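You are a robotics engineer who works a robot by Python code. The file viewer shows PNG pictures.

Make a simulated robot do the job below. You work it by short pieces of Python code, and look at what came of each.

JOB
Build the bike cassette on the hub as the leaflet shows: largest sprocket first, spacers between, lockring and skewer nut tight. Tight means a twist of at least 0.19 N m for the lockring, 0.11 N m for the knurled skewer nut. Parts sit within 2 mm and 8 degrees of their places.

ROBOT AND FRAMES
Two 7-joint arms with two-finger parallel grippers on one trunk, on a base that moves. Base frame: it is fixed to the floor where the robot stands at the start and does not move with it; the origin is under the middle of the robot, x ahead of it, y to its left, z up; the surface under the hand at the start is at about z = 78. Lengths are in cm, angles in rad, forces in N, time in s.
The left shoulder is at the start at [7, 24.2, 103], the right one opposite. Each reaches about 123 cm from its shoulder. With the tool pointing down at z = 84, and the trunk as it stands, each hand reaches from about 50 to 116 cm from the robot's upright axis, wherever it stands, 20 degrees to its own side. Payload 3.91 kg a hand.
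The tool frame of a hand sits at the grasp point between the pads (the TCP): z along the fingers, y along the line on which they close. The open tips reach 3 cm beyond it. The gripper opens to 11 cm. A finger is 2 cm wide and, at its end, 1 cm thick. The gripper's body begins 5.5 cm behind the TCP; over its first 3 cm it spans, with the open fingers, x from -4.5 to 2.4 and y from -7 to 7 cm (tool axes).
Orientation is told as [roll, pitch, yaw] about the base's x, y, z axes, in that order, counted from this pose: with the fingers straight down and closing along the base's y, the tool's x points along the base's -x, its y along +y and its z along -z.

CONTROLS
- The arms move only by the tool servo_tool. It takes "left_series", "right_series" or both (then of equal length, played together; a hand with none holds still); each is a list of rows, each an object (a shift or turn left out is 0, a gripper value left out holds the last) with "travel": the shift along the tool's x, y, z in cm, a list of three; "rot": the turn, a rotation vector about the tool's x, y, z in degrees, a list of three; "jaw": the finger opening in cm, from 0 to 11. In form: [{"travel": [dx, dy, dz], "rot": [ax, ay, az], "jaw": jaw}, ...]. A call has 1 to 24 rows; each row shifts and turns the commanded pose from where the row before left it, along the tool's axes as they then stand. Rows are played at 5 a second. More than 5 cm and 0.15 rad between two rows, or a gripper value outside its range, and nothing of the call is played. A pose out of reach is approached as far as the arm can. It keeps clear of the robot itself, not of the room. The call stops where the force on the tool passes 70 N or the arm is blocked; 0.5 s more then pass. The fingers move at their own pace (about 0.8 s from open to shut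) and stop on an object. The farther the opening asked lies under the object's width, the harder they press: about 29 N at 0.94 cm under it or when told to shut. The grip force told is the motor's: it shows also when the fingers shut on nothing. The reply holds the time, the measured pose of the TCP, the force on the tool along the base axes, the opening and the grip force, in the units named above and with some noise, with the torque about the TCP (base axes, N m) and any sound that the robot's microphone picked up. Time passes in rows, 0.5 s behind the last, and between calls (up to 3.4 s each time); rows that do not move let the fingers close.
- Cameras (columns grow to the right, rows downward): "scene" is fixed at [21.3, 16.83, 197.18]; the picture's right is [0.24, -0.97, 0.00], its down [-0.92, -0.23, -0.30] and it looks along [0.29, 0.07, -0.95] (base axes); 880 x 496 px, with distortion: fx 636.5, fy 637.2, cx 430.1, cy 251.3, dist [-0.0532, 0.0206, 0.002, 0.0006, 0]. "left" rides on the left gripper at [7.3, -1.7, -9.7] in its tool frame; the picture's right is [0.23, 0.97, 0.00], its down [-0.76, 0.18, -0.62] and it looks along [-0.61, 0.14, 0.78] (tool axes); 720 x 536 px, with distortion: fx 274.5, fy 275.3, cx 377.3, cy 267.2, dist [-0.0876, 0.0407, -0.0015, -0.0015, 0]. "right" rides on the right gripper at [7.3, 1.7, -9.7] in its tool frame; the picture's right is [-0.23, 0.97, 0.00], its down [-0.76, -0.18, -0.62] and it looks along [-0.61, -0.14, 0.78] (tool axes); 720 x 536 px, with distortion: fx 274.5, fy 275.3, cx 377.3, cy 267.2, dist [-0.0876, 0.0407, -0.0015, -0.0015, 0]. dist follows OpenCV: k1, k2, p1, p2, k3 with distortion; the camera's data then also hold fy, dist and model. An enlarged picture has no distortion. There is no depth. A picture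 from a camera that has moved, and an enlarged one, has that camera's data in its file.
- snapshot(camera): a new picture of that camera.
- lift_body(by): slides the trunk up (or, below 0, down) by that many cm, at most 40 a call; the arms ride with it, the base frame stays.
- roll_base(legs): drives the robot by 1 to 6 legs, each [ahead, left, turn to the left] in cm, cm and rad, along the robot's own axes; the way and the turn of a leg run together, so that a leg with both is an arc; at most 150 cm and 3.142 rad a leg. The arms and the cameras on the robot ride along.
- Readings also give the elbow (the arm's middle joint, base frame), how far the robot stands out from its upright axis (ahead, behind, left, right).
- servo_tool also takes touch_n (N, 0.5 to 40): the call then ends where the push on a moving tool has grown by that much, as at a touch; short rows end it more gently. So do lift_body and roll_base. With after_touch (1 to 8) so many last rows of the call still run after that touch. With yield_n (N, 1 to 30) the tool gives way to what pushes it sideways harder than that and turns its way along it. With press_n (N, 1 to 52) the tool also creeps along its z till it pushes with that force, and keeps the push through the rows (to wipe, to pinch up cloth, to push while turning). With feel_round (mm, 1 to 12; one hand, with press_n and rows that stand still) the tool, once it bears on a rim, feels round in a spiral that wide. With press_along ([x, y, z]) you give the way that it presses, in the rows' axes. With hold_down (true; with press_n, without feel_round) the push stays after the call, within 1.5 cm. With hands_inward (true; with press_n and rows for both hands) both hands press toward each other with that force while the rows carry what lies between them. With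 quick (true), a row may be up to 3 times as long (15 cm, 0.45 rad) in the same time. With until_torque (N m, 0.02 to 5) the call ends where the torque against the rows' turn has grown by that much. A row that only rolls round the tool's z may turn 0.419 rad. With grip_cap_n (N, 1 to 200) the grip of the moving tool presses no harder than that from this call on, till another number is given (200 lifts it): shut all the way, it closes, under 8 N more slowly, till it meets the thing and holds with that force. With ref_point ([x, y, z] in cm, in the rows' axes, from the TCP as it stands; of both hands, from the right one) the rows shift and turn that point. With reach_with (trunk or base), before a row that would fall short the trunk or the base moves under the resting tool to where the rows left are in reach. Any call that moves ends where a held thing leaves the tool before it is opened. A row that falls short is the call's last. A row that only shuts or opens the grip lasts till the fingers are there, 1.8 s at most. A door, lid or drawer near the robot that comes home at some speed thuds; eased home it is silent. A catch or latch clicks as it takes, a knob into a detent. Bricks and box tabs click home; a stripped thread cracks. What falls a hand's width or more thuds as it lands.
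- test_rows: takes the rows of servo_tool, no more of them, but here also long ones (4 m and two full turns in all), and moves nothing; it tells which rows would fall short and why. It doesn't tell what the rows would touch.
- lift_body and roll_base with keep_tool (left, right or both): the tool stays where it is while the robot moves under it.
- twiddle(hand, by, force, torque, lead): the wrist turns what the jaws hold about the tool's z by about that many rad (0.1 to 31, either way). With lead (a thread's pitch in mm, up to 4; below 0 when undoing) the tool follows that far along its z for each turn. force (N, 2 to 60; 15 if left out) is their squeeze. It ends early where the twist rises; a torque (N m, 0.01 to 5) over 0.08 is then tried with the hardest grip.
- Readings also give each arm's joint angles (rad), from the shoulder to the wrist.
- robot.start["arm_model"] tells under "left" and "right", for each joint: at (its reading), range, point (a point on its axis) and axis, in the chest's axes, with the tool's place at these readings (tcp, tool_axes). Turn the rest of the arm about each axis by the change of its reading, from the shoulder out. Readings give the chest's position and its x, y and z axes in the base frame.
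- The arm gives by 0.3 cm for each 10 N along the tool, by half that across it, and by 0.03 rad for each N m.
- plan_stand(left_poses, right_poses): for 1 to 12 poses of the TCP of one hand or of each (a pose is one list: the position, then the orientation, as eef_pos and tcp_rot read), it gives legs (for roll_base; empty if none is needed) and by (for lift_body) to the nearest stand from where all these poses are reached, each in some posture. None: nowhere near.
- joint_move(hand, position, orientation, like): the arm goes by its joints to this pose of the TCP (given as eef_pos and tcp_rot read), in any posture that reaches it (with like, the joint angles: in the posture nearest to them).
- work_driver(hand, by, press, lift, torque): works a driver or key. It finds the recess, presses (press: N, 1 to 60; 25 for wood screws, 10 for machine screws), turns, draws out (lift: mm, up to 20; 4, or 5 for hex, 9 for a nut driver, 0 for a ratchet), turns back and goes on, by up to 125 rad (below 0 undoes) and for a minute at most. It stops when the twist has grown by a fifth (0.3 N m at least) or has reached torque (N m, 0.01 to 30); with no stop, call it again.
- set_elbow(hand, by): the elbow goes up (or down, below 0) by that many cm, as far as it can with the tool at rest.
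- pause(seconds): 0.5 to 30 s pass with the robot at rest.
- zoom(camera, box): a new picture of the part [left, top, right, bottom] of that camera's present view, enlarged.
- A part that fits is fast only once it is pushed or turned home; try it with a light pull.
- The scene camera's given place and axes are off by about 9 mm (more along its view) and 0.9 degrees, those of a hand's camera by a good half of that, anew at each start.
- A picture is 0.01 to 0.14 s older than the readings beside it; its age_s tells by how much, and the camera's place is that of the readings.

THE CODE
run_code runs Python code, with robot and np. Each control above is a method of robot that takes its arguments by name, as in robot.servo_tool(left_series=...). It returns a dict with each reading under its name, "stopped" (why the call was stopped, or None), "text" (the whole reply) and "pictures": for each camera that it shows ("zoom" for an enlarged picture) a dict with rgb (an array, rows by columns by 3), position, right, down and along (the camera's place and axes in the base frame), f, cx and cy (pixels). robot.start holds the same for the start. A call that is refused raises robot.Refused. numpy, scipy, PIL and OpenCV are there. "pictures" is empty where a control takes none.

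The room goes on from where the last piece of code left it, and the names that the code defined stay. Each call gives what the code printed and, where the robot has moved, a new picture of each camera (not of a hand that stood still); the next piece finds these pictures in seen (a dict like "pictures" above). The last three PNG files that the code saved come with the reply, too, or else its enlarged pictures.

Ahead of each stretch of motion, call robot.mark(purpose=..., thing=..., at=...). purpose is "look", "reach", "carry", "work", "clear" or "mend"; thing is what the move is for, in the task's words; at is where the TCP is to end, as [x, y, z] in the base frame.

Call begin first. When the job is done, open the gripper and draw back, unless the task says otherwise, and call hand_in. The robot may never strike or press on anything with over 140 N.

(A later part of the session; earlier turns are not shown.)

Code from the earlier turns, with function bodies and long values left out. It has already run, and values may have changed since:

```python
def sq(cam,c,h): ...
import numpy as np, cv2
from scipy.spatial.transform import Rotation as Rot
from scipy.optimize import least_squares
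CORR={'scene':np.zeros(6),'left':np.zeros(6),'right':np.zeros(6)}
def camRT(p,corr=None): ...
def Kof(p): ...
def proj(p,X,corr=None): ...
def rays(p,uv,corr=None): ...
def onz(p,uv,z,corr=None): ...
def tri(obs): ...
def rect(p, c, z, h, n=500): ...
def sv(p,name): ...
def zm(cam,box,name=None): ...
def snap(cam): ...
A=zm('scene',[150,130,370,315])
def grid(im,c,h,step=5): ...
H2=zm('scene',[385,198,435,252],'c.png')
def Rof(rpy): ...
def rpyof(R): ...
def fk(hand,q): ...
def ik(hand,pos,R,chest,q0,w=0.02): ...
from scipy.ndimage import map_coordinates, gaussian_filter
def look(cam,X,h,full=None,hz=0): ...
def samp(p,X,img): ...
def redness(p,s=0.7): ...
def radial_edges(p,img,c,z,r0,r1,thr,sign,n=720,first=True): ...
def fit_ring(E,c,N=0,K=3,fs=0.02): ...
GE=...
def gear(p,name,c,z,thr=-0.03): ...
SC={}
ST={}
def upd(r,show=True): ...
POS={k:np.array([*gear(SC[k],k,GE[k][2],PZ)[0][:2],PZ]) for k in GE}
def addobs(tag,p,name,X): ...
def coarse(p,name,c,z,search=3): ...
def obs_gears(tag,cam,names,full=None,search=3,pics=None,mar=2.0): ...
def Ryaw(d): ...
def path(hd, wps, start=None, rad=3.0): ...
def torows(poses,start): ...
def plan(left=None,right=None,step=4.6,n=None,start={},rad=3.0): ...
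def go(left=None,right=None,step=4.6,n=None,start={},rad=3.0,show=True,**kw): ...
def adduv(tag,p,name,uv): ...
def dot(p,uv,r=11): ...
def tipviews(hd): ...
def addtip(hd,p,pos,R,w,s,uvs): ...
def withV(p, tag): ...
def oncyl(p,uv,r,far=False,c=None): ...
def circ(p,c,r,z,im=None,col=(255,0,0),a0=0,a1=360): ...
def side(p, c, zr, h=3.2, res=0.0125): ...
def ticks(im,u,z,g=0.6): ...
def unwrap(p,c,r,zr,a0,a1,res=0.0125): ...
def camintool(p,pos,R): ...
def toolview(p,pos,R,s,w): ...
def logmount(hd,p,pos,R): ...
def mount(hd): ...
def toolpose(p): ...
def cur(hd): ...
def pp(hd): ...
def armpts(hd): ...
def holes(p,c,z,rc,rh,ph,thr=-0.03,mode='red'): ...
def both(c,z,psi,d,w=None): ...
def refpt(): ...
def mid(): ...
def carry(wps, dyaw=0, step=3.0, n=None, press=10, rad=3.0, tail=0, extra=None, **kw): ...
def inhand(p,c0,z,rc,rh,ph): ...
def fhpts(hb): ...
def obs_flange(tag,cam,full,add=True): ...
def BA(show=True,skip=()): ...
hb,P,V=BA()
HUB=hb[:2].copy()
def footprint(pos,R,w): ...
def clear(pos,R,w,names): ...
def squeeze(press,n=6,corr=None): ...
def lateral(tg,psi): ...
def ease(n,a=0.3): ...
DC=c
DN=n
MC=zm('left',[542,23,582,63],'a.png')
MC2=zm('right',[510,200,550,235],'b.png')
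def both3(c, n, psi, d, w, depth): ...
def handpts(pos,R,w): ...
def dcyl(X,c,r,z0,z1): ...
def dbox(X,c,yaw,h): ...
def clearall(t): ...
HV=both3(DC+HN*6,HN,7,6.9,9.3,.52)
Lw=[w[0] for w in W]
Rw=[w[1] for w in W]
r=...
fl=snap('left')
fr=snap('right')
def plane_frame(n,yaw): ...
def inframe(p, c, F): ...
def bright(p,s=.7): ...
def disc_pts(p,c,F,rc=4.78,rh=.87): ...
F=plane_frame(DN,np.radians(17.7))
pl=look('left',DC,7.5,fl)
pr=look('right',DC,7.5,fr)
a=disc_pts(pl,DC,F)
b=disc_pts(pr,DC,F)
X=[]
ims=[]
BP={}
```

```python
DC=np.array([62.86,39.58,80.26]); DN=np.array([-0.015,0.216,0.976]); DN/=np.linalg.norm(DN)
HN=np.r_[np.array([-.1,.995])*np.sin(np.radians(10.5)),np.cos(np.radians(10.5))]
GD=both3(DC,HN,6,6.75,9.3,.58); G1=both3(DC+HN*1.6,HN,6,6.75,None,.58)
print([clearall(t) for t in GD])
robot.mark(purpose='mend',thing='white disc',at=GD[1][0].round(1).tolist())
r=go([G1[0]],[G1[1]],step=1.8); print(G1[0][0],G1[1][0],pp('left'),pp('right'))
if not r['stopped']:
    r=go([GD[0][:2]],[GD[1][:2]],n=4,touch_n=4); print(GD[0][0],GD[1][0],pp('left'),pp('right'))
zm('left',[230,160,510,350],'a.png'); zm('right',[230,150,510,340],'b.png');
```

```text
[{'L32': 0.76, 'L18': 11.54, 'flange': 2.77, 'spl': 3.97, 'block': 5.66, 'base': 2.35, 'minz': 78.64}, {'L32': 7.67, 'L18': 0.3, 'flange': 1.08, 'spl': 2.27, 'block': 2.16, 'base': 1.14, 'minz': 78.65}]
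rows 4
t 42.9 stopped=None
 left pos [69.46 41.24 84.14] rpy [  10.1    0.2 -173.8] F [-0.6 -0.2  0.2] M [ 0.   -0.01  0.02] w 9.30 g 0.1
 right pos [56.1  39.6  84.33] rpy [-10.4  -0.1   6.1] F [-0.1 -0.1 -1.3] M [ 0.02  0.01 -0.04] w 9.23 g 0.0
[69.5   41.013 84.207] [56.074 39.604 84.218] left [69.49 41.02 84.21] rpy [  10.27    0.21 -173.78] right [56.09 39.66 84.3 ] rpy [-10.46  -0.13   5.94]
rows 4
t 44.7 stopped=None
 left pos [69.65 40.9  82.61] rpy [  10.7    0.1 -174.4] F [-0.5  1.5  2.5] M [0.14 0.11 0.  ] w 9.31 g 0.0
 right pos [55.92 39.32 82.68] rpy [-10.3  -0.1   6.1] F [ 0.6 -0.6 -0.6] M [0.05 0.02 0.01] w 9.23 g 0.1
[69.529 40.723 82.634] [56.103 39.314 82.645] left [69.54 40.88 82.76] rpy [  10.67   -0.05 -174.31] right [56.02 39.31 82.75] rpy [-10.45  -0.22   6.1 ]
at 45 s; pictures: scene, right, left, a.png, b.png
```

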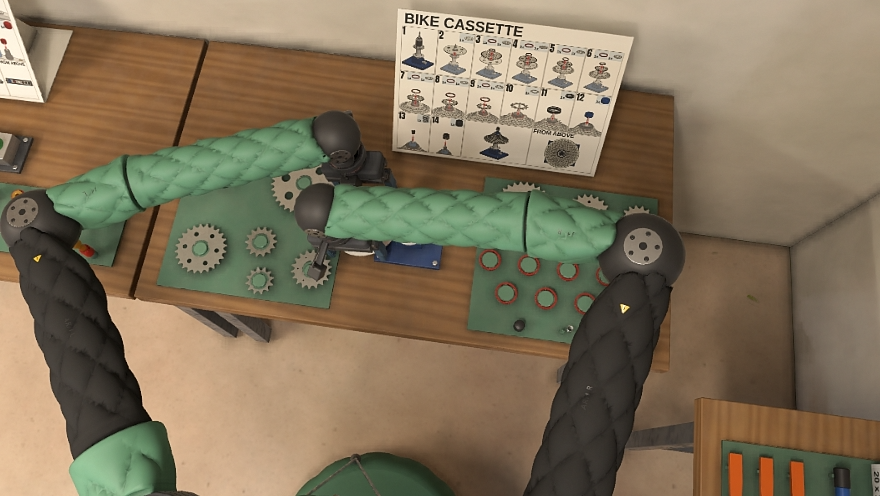

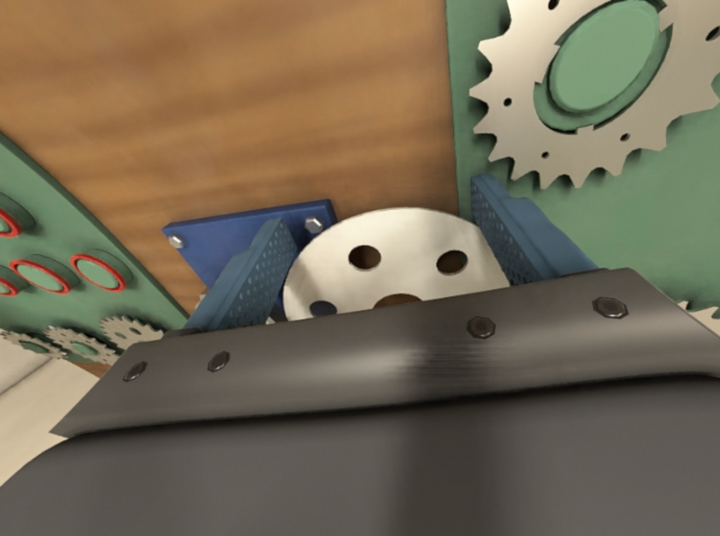

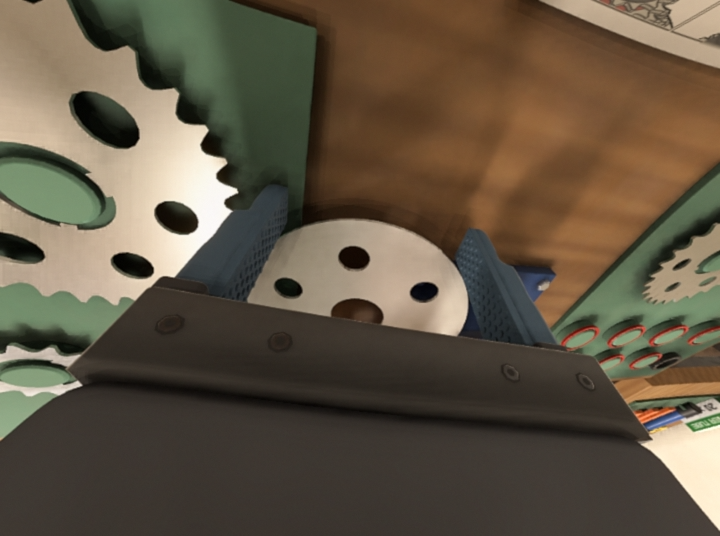

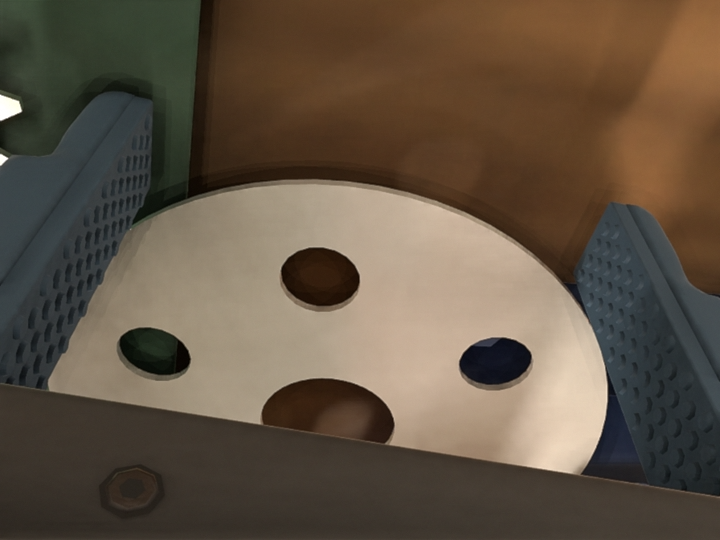

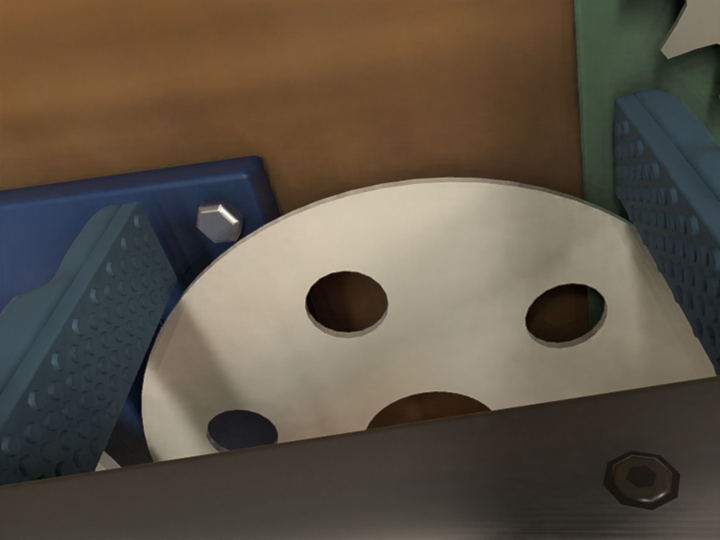

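```python
robot.mark(purpose='mend',thing='white disc',at=GD[1][0].round(1).tolist())
rows=[{'jaw':8.5},{'jaw':6.3},{'travel':[0,0,0]},{'travel':[0,0,0]}]
r=upd(robot.servo_tool(left_series=rows,right_series=rows,grip_cap_n=14)); print(pp('left'),pp('right'))
D1=zm('left',[230,160,510,350],'a.png'); D2=zm('right',[230,150,510,340],'b.png')
```

```text
t 50.7 stopped=None
 left pos [69.86 40.95 82.57] rpy [  10.5    0.7 -174.4] F [14.2  2.3  0.2] M [-0.02 -0.37  0.09] w 6.64 g 11.4
 right pos [55.64 39.53 82.44] rpy [-10.1   0.9   6.4] F [-13.2   1.    1.2] M [0.09 0.35 0.04] w 6.75 g 12.5
left [69.83 41.03 82.65] rpy [  10.48    0.55 -174.17] right [55.76 39.44 82.65] rpy [-10.15   0.7    6.19]
at 51 s; pictures: scene, right, left, a.png, b.png
```

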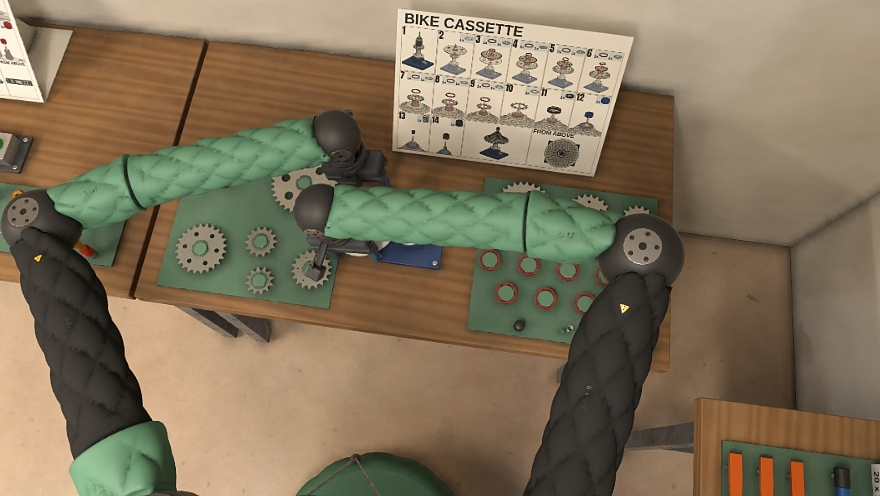

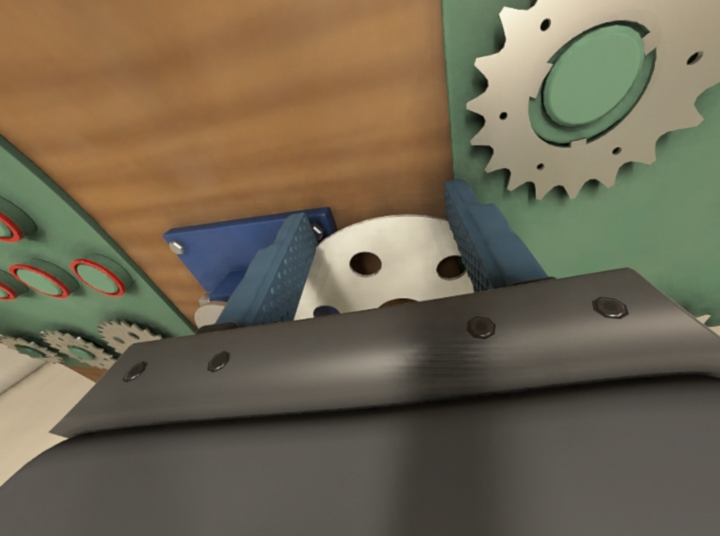

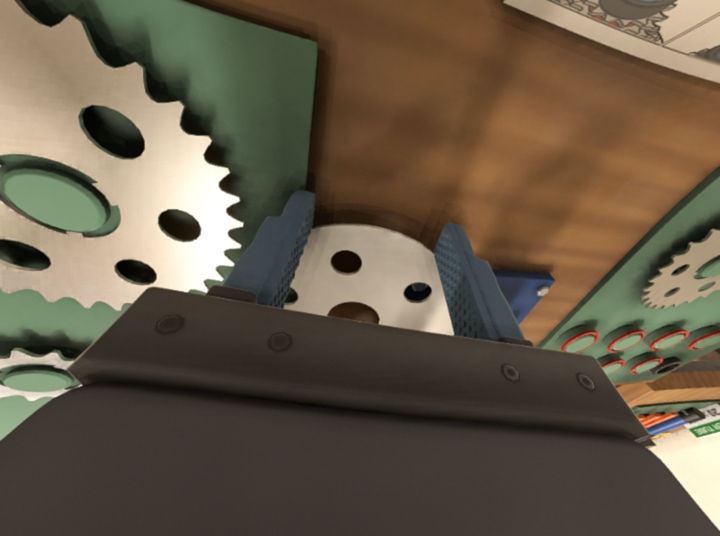

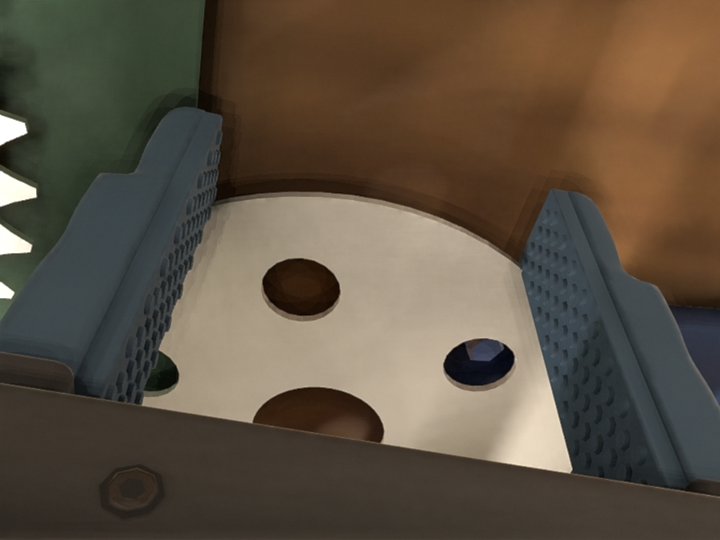

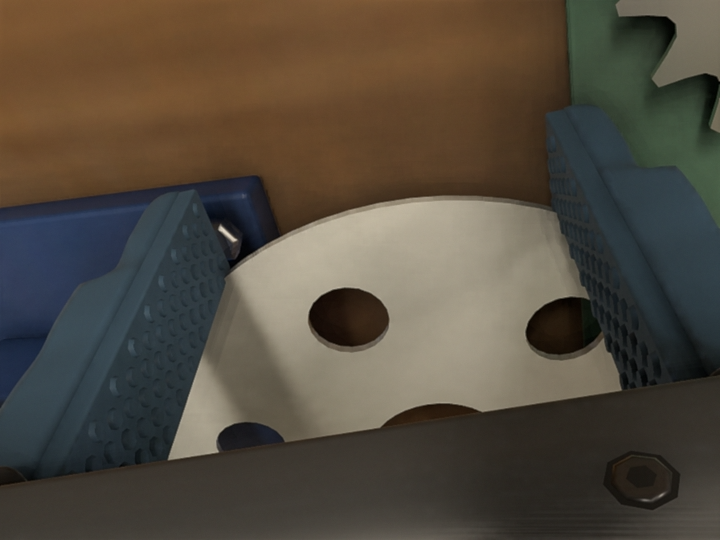

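```python
print('lower flange',oncyl(H2,(436,436),2.9))
def carry2(c,wps,rot=(0,0,0),step=1.0,n=None,rad=2.0,jaw=None,tail=0,extra=None,rot_from=0,**kw):
    # rigid move of both hands: point c follows wps, turning by rotvec rot (deg, base axes) about c
    c=np.array(c,float); rv=np.radians(np.array(rot,float))
    f,L,_=path('right',[(np.array(w,float),Ryaw(0)) for w in wps],(c,Ryaw(0)),rad); LL=max(L,20*np.linalg.norm(rv))
    if n is None:
        n=1
        while LL*np.diff(np.r_[0,ease(n)]).max()>step: n+=1
    u=ease(n); ser={}
    for hd in('left','right'):
        p,R=cur(hd); e=np.array((extra or {}).get(hd,[0,0,0]),float); poses=[]
        for x in u:
            Q=Rot.from_rotvec(rv*np.clip((x-rot_from)/(1-rot_from),0,1)).as_matrix(); poses.append((f(x*L)[0]+Q@(p-c)+e*x,Q@R,None))
        rows=torows(poses,(p,R))+[{'travel':[0,0,0]} for _ in range(tail)]
        if jaw is not None: rows[0]['jaw']=jaw
        ser[hd+'_series']=rows
    N=n+tail
    for i in range(0,N,24):
        r=robot.servo_tool(**{k:v[i:i+24] for k,v in ser.items()},**kw); upd(r,False)
        if r['stopped']: break
    print('rows',N); upd(r); print(pp('left'),pp('right'),'mid',mid().round(2))
    if 'heard' in r['text']: print(r['text'].split('heard')[1])
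    return r
robot.mark(purpose='carry',thing='white disc',at=[55.6,41.5,87.6])
r=carry2(DC,[[62.75,40.55,80.6],[62.75,40.7,82],[62.6,41.6,85.3]],step=.7,rad=.5,jaw=4.5)
```

```text
lower flange z 83.13 ang -166.5 miss -0.00
rows 12
t 58.4 stopped=None
 left pos [69.82 42.96 87.46] rpy [  10.7    0.9 -173.8] F [14.8  0.2 -0.3] M [ 0.06 -0.37  0.17] w 6.37 g 11.7
 right pos [55.36 41.41 87.71] rpy [-10.5   0.9   6.4] F [-15.3  -0.3  -0.3] M [ 0.    0.35 -0.02] w 6.48 g 13.7
left [69.75 42.94 87.61] rpy [  10.7     0.66 -173.75] right [55.62 41.38 87.69] rpy [-10.54   0.69   6.46] mid [62.68 42.17 87.65]
at 59 s; pictures: scene, right, left
```

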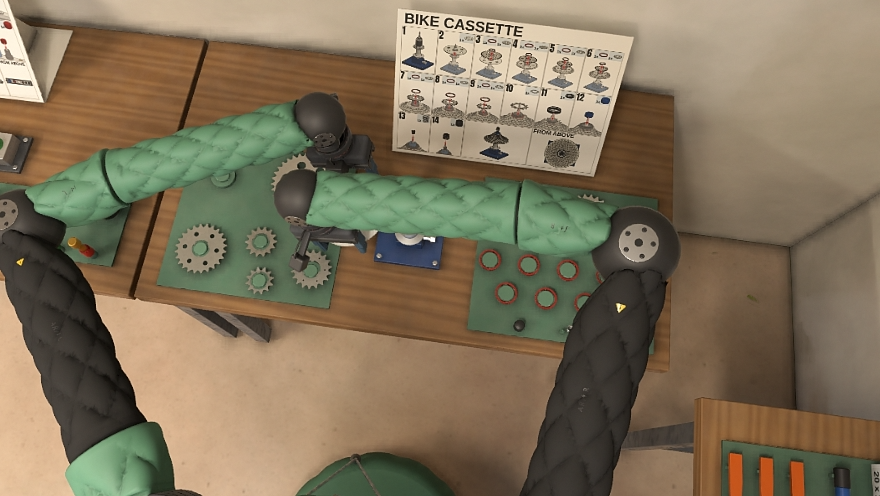

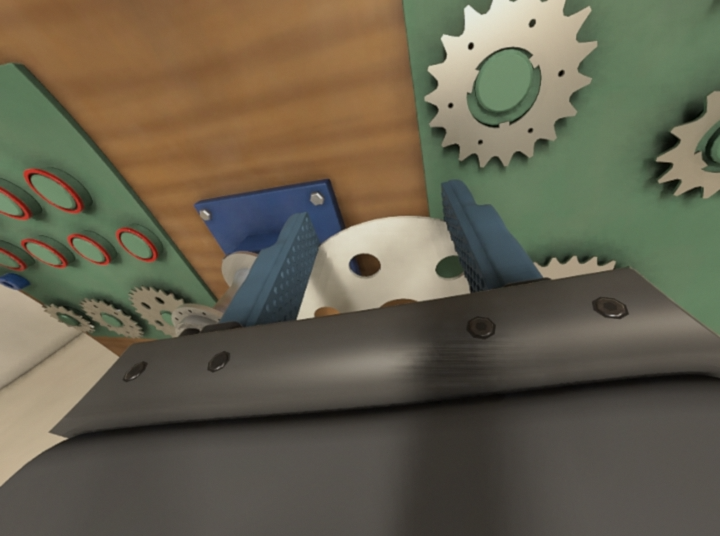

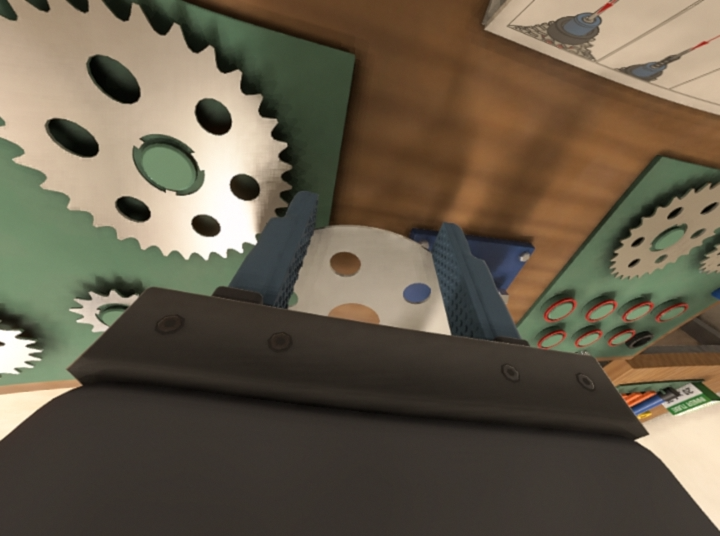

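```python
robot.mark(purpose='carry',thing='white disc',at=[55.4,39.5,101.4])
c=np.array([62.6,41.7,85.3]); ax=np.cross(DN,[0,0,1]); rot=ax/np.linalg.norm(ax)*np.degrees(np.arccos(DN[2]))
r=carry2(c,[[62.4,40.3,99]],rot=rot,step=1.1)
D1=zm('left',[280,180,480,335],'a.png'); D2=zm('right',[280,175,480,330],'b.png')
```

```text
rows 18
t 62.9 stopped=None
 left pos [ 69.68  41.12 101.34] rpy [  -1.7    1.3 -174.3] F [16.   3.4 -0.3] M [ 0.1  -0.45 -0.02] w 5.77 g 13.2
 right pos [ 55.12  39.54 101.34] rpy [1.7 0.5 6.7] F [-15.6  -2.   -0.2] M [-0.11  0.41 -0.06] w 6.27 g 13.0
left [ 69.85  41.09 101.32] rpy [  -1.63    1.32 -174.21] right [ 55.21  39.47 101.42] rpy [1.63 0.37 6.46] mid [ 62.52  40.28 101.37]
at 64 s; pictures: scene, right, left, a.png, b.png
```

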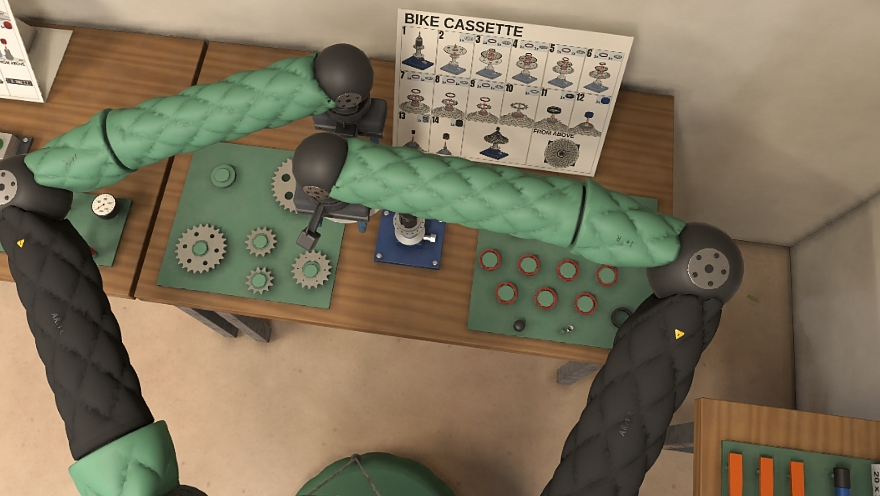

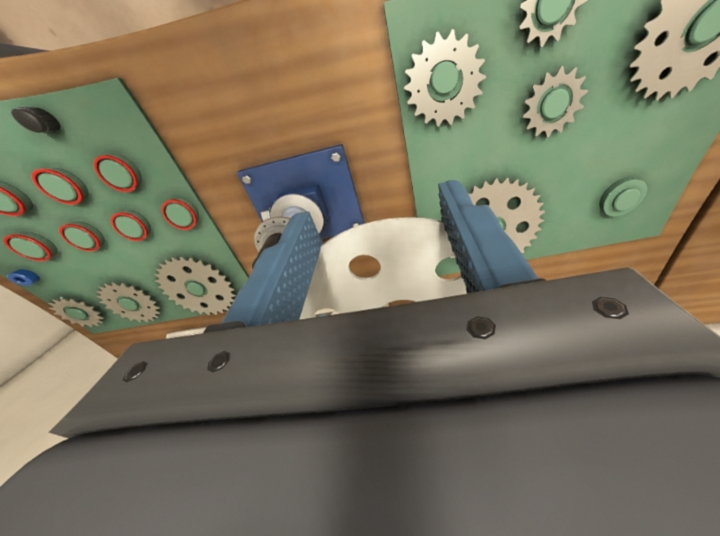

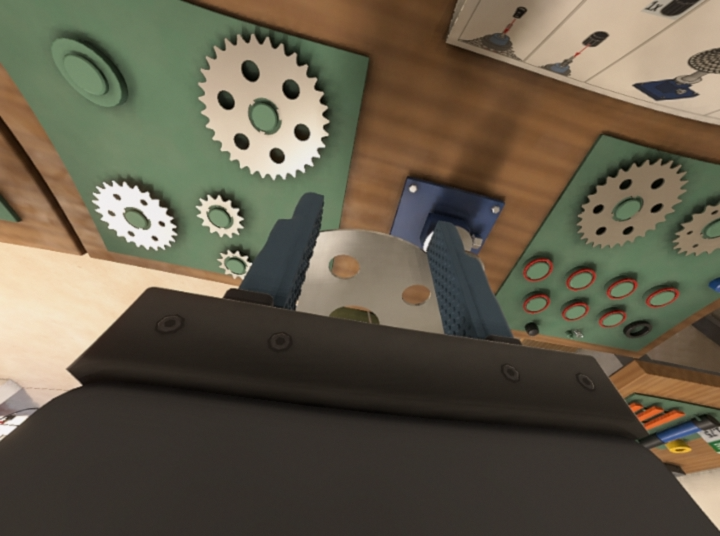

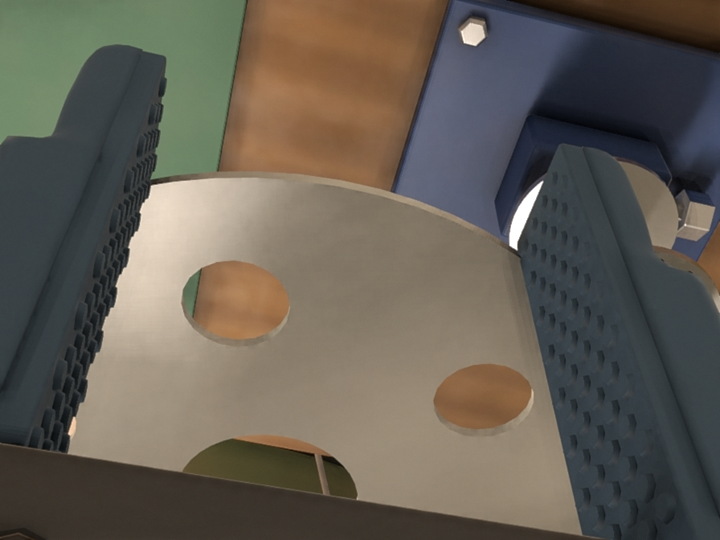

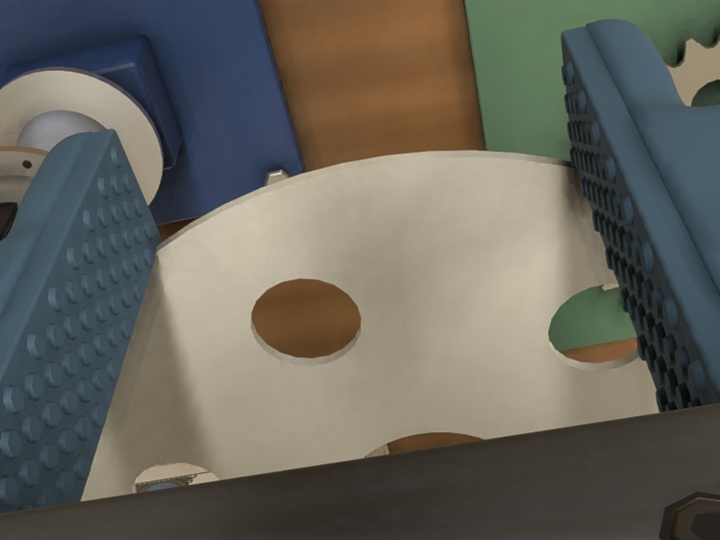

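```python
def circ2(c,r,inside,n,a0=0,a1=2*np.pi):
    a=np.linspace(a0,a1,n,endpoint=False); u=np.c_[np.cos(a),np.sin(a)]
    return np.array(c)+r*u,(-u if inside else u)     # normals point out of the material
def model(name):
    L=[]
    if name=='disc':
        L=[circ2((0,0),7.2,False,240),circ2((0,0),1.76,True,72)]+[circ2(4.78*np.array([np.cos(k*np.pi/3),np.sin(k*np.pi/3)]),.87,True,36) for k in range(6)]; t=.2
    return np.vstack([l[0] for l in L]),np.vstack([l[1] for l in L]),t
def occl(p,X,w):
    # True where the own gripper hides X
    pos,R=toolpose(p); _,t=camRT(p); o=R.T@(t-pos); T=(X-pos)@R; hid=np.zeros(len(X),bool)
    boxes=[([-4.6,-7.5,-9],[2.55,7.5,-5.35])]
    for s in(1,-1):
        for z0,z1,th in((1,3.1,1.2),(-2.5,1,1.75),(-5.5,-2.5,2.2)):
            ys=sorted([s*(w/2-.06),s*(w/2+th)]); boxes.append(([-1.1,ys[0],z0],[1.1,ys[1],z1]))
    D=T-o
    for lo,hi in boxes:
        t0=(np.array(lo)-o)/D; t1=(np.array(hi)-o)/D; a=np.minimum(t0,t1).max(1); b=np.maximum(t0,t1).min(1); hid|=(a<b)&(a<1.0)&(b>0)
    return hid
def edgefit(views,mod,c,F,free=(0,1,2,3,4,5),ranges=(.3,.15,.07,.05),prior=(1,1,.3,.05,.05,.3),draw=None,hide=None,verbose=True):
    # views: list of (picture, jaw width or None)
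    Pm,Nm,th=mod; c=np.array(c,float); F=np.array(F,float); c0=c.copy(); F0=F.copy()
    imgs=[np.sqrt(gaussian_filter(p['rgb'].astype(float),(.8,.8,0))+4) for p,w in views]; x=np.zeros(6); free=list(free)
    def pose(x): return c0+x[:3],Rot.from_rotvec([x[3],x[4],0]).as_matrix()@F0@Rot.from_rotvec([0,0,x[5]]).as_matrix()
    for rg in ranges:
        c,F=pose(x); M=[]
        for (p,w),img in zip(views,imgs):
            _,t=camRT(p); tl=F.T@(t-c); face=((tl[:2]-Pm)*Nm).sum(1)>0
            Pl=np.c_[Pm,np.where(face,-th/2,th/2)]; X=Pl@F.T+c; Nw=np.c_[Nm,0*Nm[:,0]]@F.T
            s=np.arange(-rg,rg+1e-6,.006); S=X[:,None]+s[None,:,None]*Nw[:,None]; uv=proj(p,S); H,W=img.shape[:2]
            ok=((uv[...,0]>2)&(uv[...,0]<W-3)&(uv[...,1]>2)&(uv[...,1]<H-3)).all(1)
            if w is not None: ok&=~occl(p,X+rg*Nw,w)&~occl(p,X-rg*Nw,w)
            if hide is not None: ok&=~hide(p,X)
            v=np.stack([map_coordinates(img[...,k],[uv[...,1],uv[...,0]],order=1,mode='nearest') for k in range(3)],-1)
            g=np.gradient(v,axis=1); gm=g.mean(2,keepdims=True); g=np.sqrt((gm[...,0]**2)+6*((g-gm)**2).sum(2)); g=gaussian_filter(g,(0,1.2))
            k=(g*np.exp(-.5*(s/(1.2*rg))**2)).argmax(1); gk=g[np.arange(len(k)),k]; ok&=(k>0)&(k<len(s)-1)&(gk>.02)
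            q=uv[np.arange(len(k)),k][ok]; o,D=rays(p,q) if ok.any() else (t,np.zeros((0,3))); M.append((Pl[ok],Nm[ok],o,D,q))
        def res(y):
            xx=x.copy(); xx[free]=y; c,F=pose(xx); out=[]
            for Pl,N,o,D,q in M:
                ol=F.T@(o-c); Dl=D@F; Q=ol+Dl*((Pl[:,2]-ol[2])/Dl[:,2])[:,None]; out.append(((Q-Pl)[:,:2]*N).sum(1))
            return np.concatenate(out+[.06*xx/np.array(prior)])
        sol=least_squares(res,x[free],loss='cauchy',f_scale=max(.012,rg/6)); x[free]=sol.x
    c,F=pose(x); e=sol.fun[:-6]
    if verbose: print('fit c',c,'tilt',np.degrees(F[:2,2]).round(2),'yaw %.2f'%np.degrees(np.arctan2(F[1,0],F[0,0])),'n',[len(m[0]) for m in M],'med %.3f inl %.2f'%(np.median(abs(e)),np.mean(abs(e)<.03)))
    if draw:
        ims=[]
        for (p,w),m in zip(views,M):
            im=p['rgb'].copy()
            for u in proj(p,m[0]@F.T+c): cv2.circle(im,(int(round(u[0])),int(round(u[1]))),1,(255,0,255),-1)
            ims.append(np.pad(im,((0,540-im.shape[0]),(0,0),(0,0))))
        sv(np.hstack(ims),draw)
    return c,F
def Fz(yaw): return Rot.from_euler('z',yaw,degrees=True).as_matrix()
MD=model('disc'); m=mid(); c=m-[0,0,2.4]
IH={}
for p,hd in((D1,'left'),(D2,'right')):
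    cc,F=edgefit([(p,ST[hd+'_width'])],MD,c,Fz(17.7),draw=hd+'.png'); pos,R=toolpose(p); IH[hd]=(R.T@(cc-pos),R.T@F); print(' in tool',IH[hd][0],np.degrees(IH[hd][1][:2,2]))
cc,F=edgefit([(D1,ST['left_width']),(D2,ST['right_width'])],MD,c,Fz(17.7))
```

```text
fit c [62.53  39.948 98.952] tilt [1.26 6.26] yaw 26.43 n [60] med 0.006 inl 0.85
 in tool [-7.446  0.457  2.185] [ 3.196 -7.716]
fit c [62.437 40.332 98.848] tilt [ 0.55 -0.22] yaw 21.60 n [88] med 0.004 inl 0.97
 in tool [-7.304 -0.028  2.533] [-0.148  1.358]
fit c [62.434 40.325 98.77 ] tilt [ 1.34 -0.18] yaw 21.51 n [79, 90] med 0.010 inl 0.86
at 66 s; pictures: left.png, right.png
```

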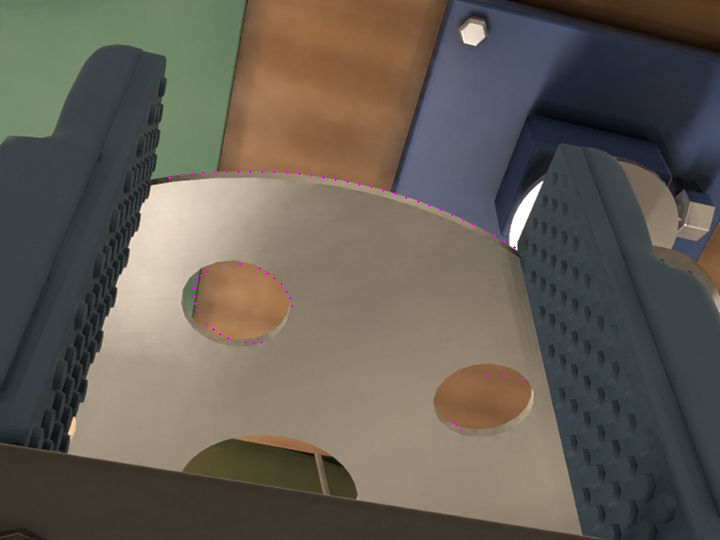

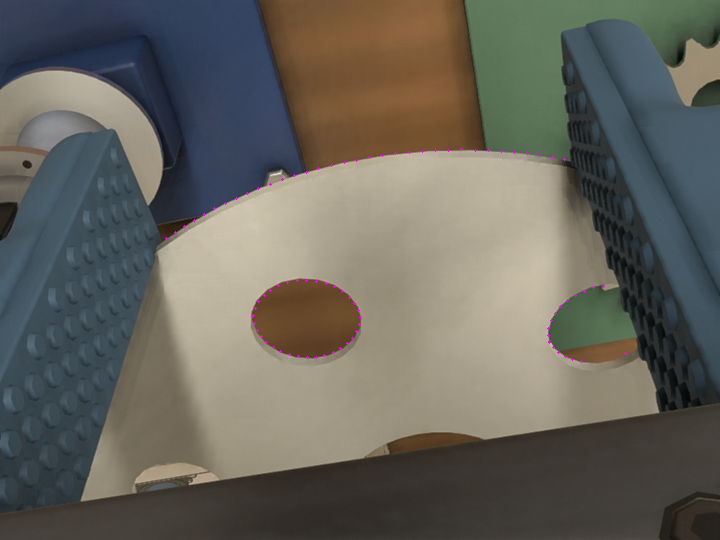

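```python
def cmdR(hd,R):
    return Rot.from_rotvec(-0.03*np.array(ST[hd+'_moment'])).as_matrix()@R
def carry2(c,wps,rot=(0,0,0),step=1.0,n=None,rad=2.0,jaw=None,tail=0,pre=0,rot_from=0,rot_to=1,**kw):
    c=np.array(c,float); rv=np.radians(np.array(rot,float))
    f,L,_=path('right',[(np.array(w,float),Ryaw(0)) for w in wps],(c,Ryaw(0)),rad); LL=max(L,20*np.linalg.norm(rv))
    if n is None:
        n=1
        while LL*np.diff(np.r_[0,ease(n)]).max()>step: n+=1
    u=ease(n); ser={}
    for hd in('left','right'):
        p,R=cur(hd); R=cmdR(hd,R); poses=[]
        for x in u:
            Q=Rot.from_rotvec(rv*np.clip((x-rot_from)/(rot_to-rot_from),0,1)).as_matrix(); poses.append((f(x*L)[0]+Q@(p-c-R[:,0]*pre*x),Q@R,None))
        rows=torows(poses,(p,R))+[{'travel':[0,0,0]} for _ in range(tail)]
        if jaw is not None: rows[0]['jaw']=jaw
        ser[hd+'_series']=rows
    N=n+tail
    for i in range(0,N,24):
        r=robot.servo_tool(**{k:v[i:i+24] for k,v in ser.items()},**kw); upd(r,False)
        if r['stopped']: break
    print('rows',N); upd(r); print(pp('left'),pp('right'),'mid',mid().round(2))
    if 'heard' in r['text']: print(r['text'].split('heard')[1])
    return r
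c0,F0=cc,F
for p,hd in((D1,'left'),(D2,'right')):
    c1,F1_=edgefit([(p,ST[hd+'_width'])],MD,c0,F0,ranges=(.15,.07,.05),prior=(1,1,.1,.01,.01,.3)); pos,R=toolpose(p); IH[hd]=(R.T@(c1-pos),R.T@F1_); print(' in tool',IH[hd][0],np.degrees(IH[hd][1][:2,2]))
robot.mark(purpose='carry',thing='white disc',at=[54.8,29.2,98.8])
r=carry2(c0,[[HUB[0],HUB[1],98.8],[HUB[0],HUB[1],96.2]],rot=(0,-.9,0),step=1.0,rad=.8,pre=.08)
fl=snap('left'); fr=snap('right')
D1=zm('left',[280,130,480,335],'a.png'); D2=zm('right',[280,125,480,330],'b.png')
```

```text
fit c [62.428 40.299 98.709] tilt [ 1.07 -0.15] yaw 23.47 n [103] med 0.007 inl 0.91
 in tool [-7.518  0.104  2.436] [ 2.378 -1.367]
fit c [62.431 40.331 98.845] tilt [ 0.67 -0.18] yaw 21.58 n [88] med 0.004 inl 0.97
 in tool [-7.298 -0.028  2.536] [-0.277  1.377]
rows 18
t 69.8 stopped=None
 left pos [69.35 30.89 98.9 ] rpy [  -1.8    2.1 -174.3] F [20.   1.7  0.4] M [ 0.07 -0.57  0.12] w 5.75 g 13.0
 right pos [54.65 29.13 98.63] rpy [1.9 0.1 6.6] F [-20.4  -1.1   0.7] M [-0.07  0.49  0.02] w 6.21 g 12.3
left [69.26 30.78 98.9 ] rpy [  -1.8     2.03 -174.15] right [54.77 29.1  98.76] rpy [ 1.81 -0.11  6.73] mid [62.01 29.95 98.83]
at 71 s; pictures: scene, right, left, a.png, b.png
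```

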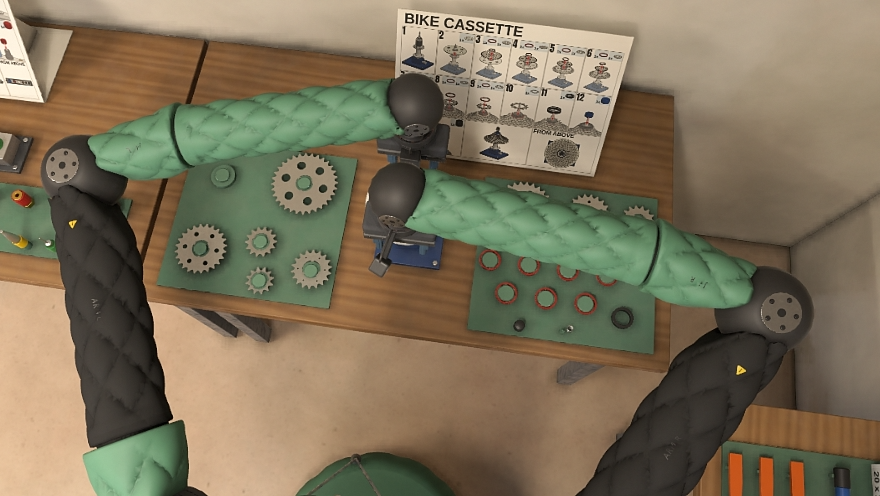

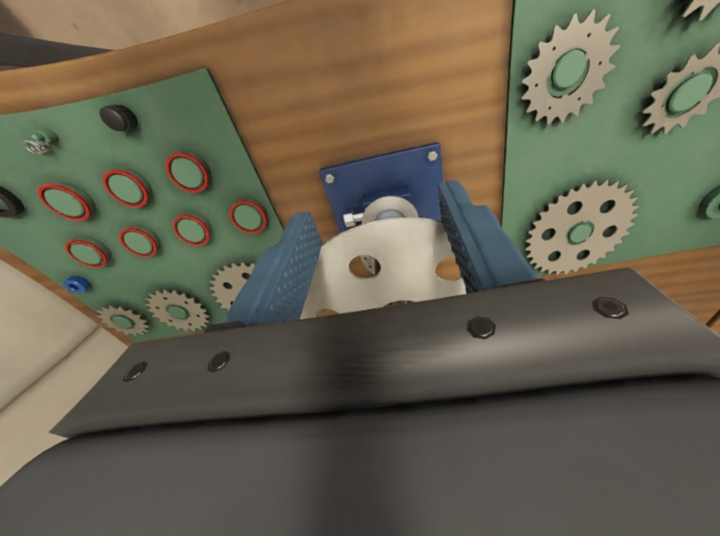

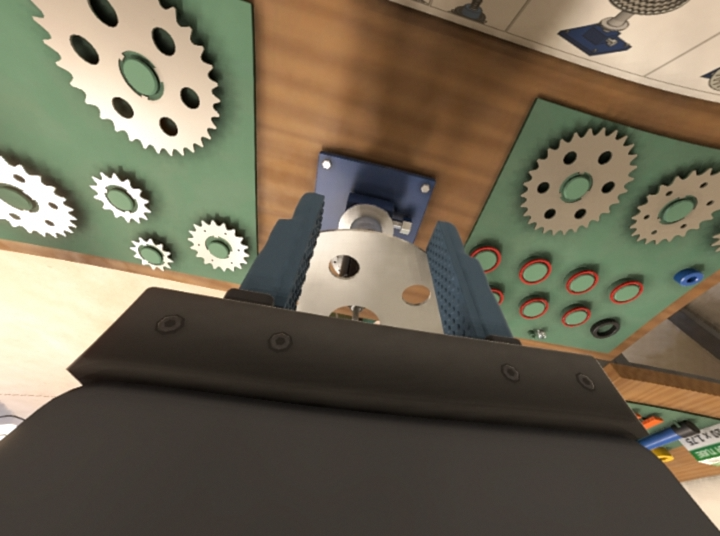

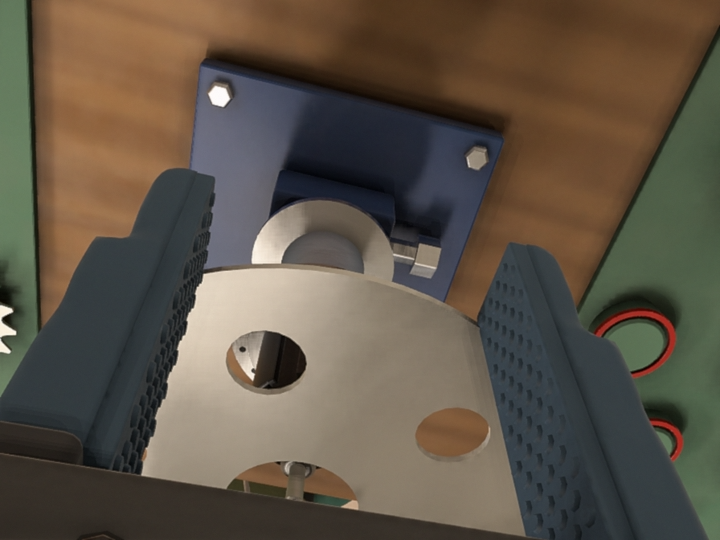

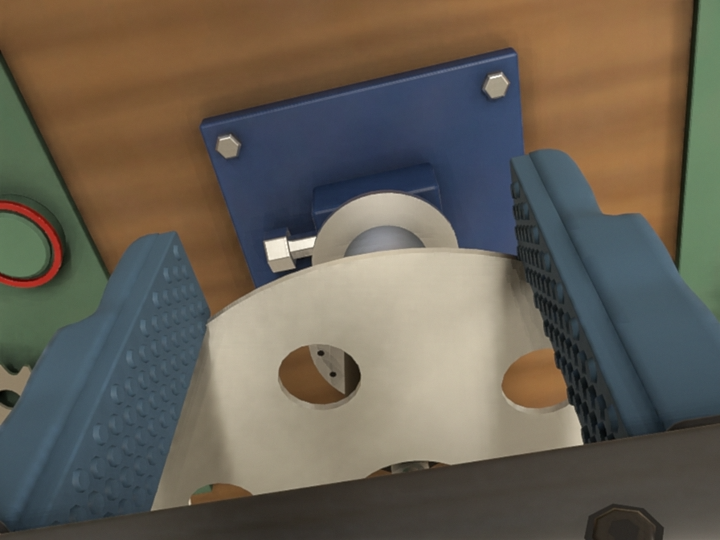

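```python
def spacer(p,c,z):
    img=redness(p); c=np.array(c[:2],float)
    for it in range(3):
        E=radial_edges(p,img,c,z,1.2 if it==0 else 1.75,2.9 if it==0 else 2.4,0.06,-1,n=180,first=False); x,e,n=fit_ring(E,c,fs=.04); c=x[:2]
    return x,e,n
for k in ['s%d'%i for i in range(1,8)]:
    c=onz(SC[k],np.array(SC[k]['rgb'].shape[1::-1])/2,79.8); x,e,n=spacer(SC[k],c,79.8); POS[k]=np.array([x[0],x[1],79.8]); addobs('sc',SC[k],k,POS[k]); print(k,x,e,n)
ONPEG=set(POS)-{'disc'}
def visible(full,X,r,w):
    a=np.linspace(0,6.28,12); Q=X+np.c_[r*np.cos(a),r*np.sin(a),0*a]; R,t=camRT(full)
    if ((Q-t)@R[:,2]).min()<3: return False
    d=(Q-t)@R
    if (np.hypot(d[:,0],d[:,1])/d[:,2]).max()>1.6: return False
    uv=proj(full,Q); ok=(uv[:,0]>3)&(uv[:,0]<717)&(uv[:,1]>3)&(uv[:,1]<533)&~occl(full,Q,w)
    return ok.mean()>.8 and (t[2]-X[2])/np.linalg.norm(t-X)>.55
def landmarks(cam,full=None,tag=None,maxn=8):
    full=full or snap(cam); out=[]; _,t=camRT(full)
    for k in sorted(ONPEG,key=lambda k:np.linalg.norm(POS[k]-t)):
        r=GE[k][1] if k in GE else 2.1
        if not visible(full,POS[k],r,ST[cam+'_width']): continue
        p=look(cam,POS[k],r+.7,full)
        try: x,e,n=gear(p,k,POS[k],POS[k][2]) if k in GE else spacer(p,POS[k],POS[k][2])
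        except Exception: continue
        if e>.03 or n<(500 if k in GE else 150) or np.linalg.norm(x[:2]-POS[k][:2])>.6: continue
        X=np.r_[x[:2],POS[k][2]]; out.append((k,X))
        if tag: addobs(tag,p,k,X)
        if len(out)>=maxn: break
    return out
def localize(cam,full=None,tag=None,verbose=True):
    full=full or snap(cam); L=landmarks(cam,full,tag); _,t=camRT(full)
    def res(d):
        o=[d/.08]
        for k,X in L:
            u=(X-t)/np.linalg.norm(X-t); v=POS[k]-t-d; o.append((v-u*(v@u))/.025)
        return np.concatenate(o)
    s=least_squares(res,np.zeros(3),loss='soft_l1')
    if verbose: print(cam,'view error',s.x.round(3),[k for k,_ in L],'res',(np.linalg.norm(s.fun[3:].reshape(-1,3),axis=1)*.025).round(2))
    return s.x
def shifted(p,d):
    q=dict(p); q['position']=np.array(p['position'])+d; return q
landmarks('left',fl,'l7',12); landmarks('right',fr,'r7',12)
for nm,uv in {'bFL':(220,93.5),'bFR':(477,158)}.items(): adduv('l7',D1,nm,uv)
for nm,uv in {'bNR':(228,147),'bNL':(496.5,84.5)}.items(): adduv('r7',D2,nm,uv)
hb,P,V=BA()
for k in POS: POS[k]=P[k].copy()
HUB=hb[:2].copy()
dl=localize('left',fl); dr=localize('right',fr)
for p,hd,d in((D1,'left',dl),(D2,'right',dr)):
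    pos,R=toolpose(p); print(hd,'by grip',pos+d+R@IH[hd][0])
    edgefit([(shifted(p,d),ST[hd+'_width'])],MD,pos+d+R@IH[hd][0],R@IH[hd][1],ranges=(.15,.07,.05),prior=(1,1,.1,.01,.01,.3))
cc,F=edgefit([(shifted(D1,dl),ST['left_width']),(shifted(D2,dr),ST['right_width'])],MD,pos+d+R@IH[hd][0],R@IH[hd][1],ranges=(.15,.07,.05),draw='a.png'); print('off',cc[:2]-HUB)
```

```text
s1 [61.136 13.848  2.099] 0.012860191923126152 180
s2 [61.9    6.297  2.1  ] 0.014316514406820025 180
s3 [62.673 -1.257  2.101] 0.015535394269071467 180
s4 [63.437 -8.804  2.103] 0.016418491356307463 180
s5 [55.356  9.446  2.094] 0.011362640650628641 180
s6 [56.12   1.885  2.1  ] 0.011623176695249482 180
s7 [56.882 -5.653  2.101] 0.014496594684399122 180
scene [ 0.638 -0.533 -0.08 ] [0.76  0.147 0.242] sd [0.163 0.157 0.135] [0.075 0.075 0.056]
left [-0.045  0.074  0.103] [-0.536 -0.013 -0.345] sd [0.021 0.039 0.069] [0.074 0.062 0.059]
right [0.202 0.615 0.81 ] [ 0.163 -0.59  -0.333] sd [0.029 0.044 0.065] [0.095 0.086 0.067]
l0 [-0.106  0.027  0.002] [-0.057 -0.008 -0.023]
l1 [-0.012 -0.012  0.03 ] [ 0.02   0.013 -0.026]
l2 [ 0.028  0.012 -0.009] [-0.007  0.03   0.049]
l3 [-0.018  0.005  0.006] [-0.006 -0.01   0.016]
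l4 [-0.026  0.01   0.051] [-0.052 -0.052 -0.032]
l6 [-0.072  0.009 -0.056] [ 0.012 -0.03  -0.047]
l7 [ 0.005 -0.016 -0.017] [ 0.023 -0.005  0.044]
r0 [-0.075 -0.085 -0.05 ] [ 0.036 -0.019 -0.021]
r1 [-0.047  0.028  0.082] [-0.051  0.002 -0.042]
r2 [-0.01   0.024  0.052] [ 0.    -0.085  0.   ]
r3 [ 0.01   0.016 -0.115] [0.015 0.018 0.027]
r4 [0.076 0.034 0.012] [-0.045  0.046 -0.046]
r5 [0.019 0.005 0.008] [-0.005  0.026 -0.02 ]
r6 [-0.008  0.005  0.008] [-0.005 -0.006 -0.001]
r7 [-0.019 -0.072 -0.023] [ 0.083 -0.042  0.071]
hub [62.02  29.99  88.683  2.544  0.101] 5.799853749675541 [0.03  0.028 0.07  0.003 0.001] pad [ 0.109 -0.005]
{'L12': [46.52, 56.04, 79.77], 'L14': [54.13, 58.31, 79.77], 'L18': [51.09, 46.97, 79.77], 'L24': [49.98, 69.44, 79.77], 'L32': [68.16, 53.71, 79.77], 'R16': [75.95, -13.28, 79.77], 'R21': [74.95, -3.34, 79.77], 'R28': [73.15, 9.54, 79.77], 'bFL': [65.97, 35.95, 79.38], 'bFR': [67.09, 24.98, 79.38], 'bNL': [56.98, 35.02, 79.38], 'bNR': [58.12, 24.05, 79.38], 'disc': [65.93, 70.57, 79.77], 's1': [61.13, 13.84, 79.86], 's2': [61.88, 6.29, 79.86], 's3': [62.66, -1.26, 79.86], 's4': [63.42, -8.8, 79.86], 's5': [55.34, 9.44, 79.86], 's6': [56.11, 1.88, 79.86], 's7': [56.87, -5.65, 79.86], 'tip': [62.02, 29.98, 97.2]}
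worst [('sc', 'fh13', 2.5), ('sc', 'bNL', 2.1), ('sc', 'bFL', 1.7), ('r2', 'bNL', 1.6), ('r2', 'bNR', 1.4), ('sc', 'tip', 1.2)]
tips [0.3 0.6 0.6 0.4 1.1 0.5 0.7 0.7 0.1 1.2 1.2 0.9]
left view error [ 0.045  0.006 -0.009] ['R28', 'L14', 'L12'] res [0.03 0.01 0.02]
right view error [-0.129 -0.006 -0.032] ['L18', 's1', 's5'] res [0.04 0.02 0.02]
left by grip [61.916 30.015 96.199]
fit c [61.944 30.026 96.201] tilt [-0.27 -0.41] yaw 23.56 n [103] med 0.007 inl 0.98
right by grip [61.886 30.015 96.188]
fit c [61.857 30.016 96.251] tilt [ 0.21 -0.41] yaw 21.87 n [84] med 0.006 inl 0.99
fit c [61.917 30.069 96.18 ] tilt [-0.06 -1.42] yaw 22.60 n [103, 84] med 0.008 inl 0.91
off [-0.103  0.079]
at 80 s; pictures: a.png
```

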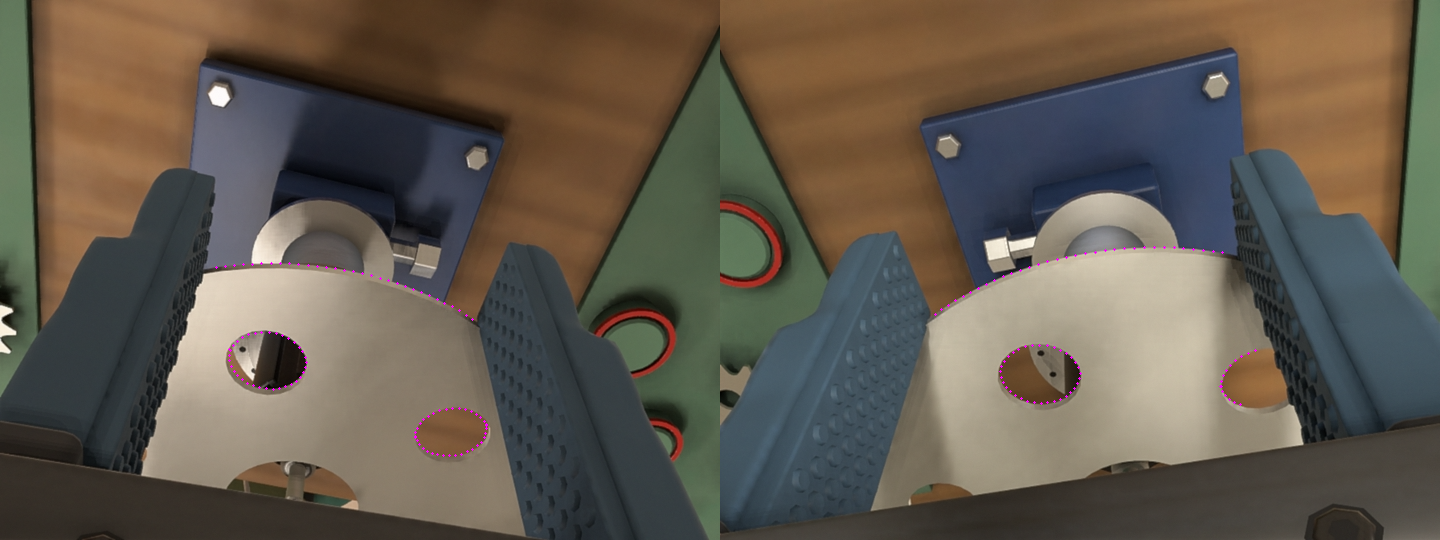

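```python
def rows2(c,pts,yaws=None,hands=('left','right'),jaw=None,**kw):
    c=np.array(c,float); ser={}
    for hd in hands:
        p,R=cur(hd); R=cmdR(hd,R); poses=[]
        for i,q in enumerate(pts):
            Q=Fz(0 if yaws is None else yaws[i]); poses.append((np.array(q,float)+Q@(p-c),Q@R,None))
        ser[hd+'_series']=torows(poses,(p,R))
        if jaw is not None: ser[hd+'_series'][0]['jaw']=jaw
    r=robot.servo_tool(**ser,**kw); upd(r); print([pp(h) for h in hands])
    if 'heard' in r['text']: print('heard',r['text'].split('heard')[1])
    return r
c=np.array([61.91,30.03,96.2])
zs=[95.7,95.2,94.7,94.2,93.8,93.45,93.2,93.0,92.8,92.6,92.4,92.2,91.9,91.5,91.0,90.5,90.1,89.8,89.6,89.45]
robot.mark(purpose='carry',thing='white disc',at=[54.8,29.1,91.9])
r=rows2(c,[[HUB[0],HUB[1],z] for z in zs],touch_n=6)
D1=zm('left',[280,130,480,335],'a.png'); D2=zm('right',[280,125,480,330],'b.png')
```

```text
t 84.5 stopped=None
 left pos [69.48 30.7  92.19] rpy [  -1.8    2.1 -174.4] F [18.3  1.9  0.3] M [ 0.08 -0.44  0.09] w 5.73 g 12.5
 right pos [54.73 29.1  91.9 ] rpy [1.9 0.2 6.6] F [-22.7  -1.3   0.1] M [-0.05  0.58  0.08] w 6.19 g 11.9
['left [69.42 30.71 92.12] rpy [  -1.75    1.92 -174.34]', 'right [54.82 29.02 91.97] rpy [1.99 0.05 6.54]']
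at 85 s; pictures: scene, right, left, a.png, b.png
```

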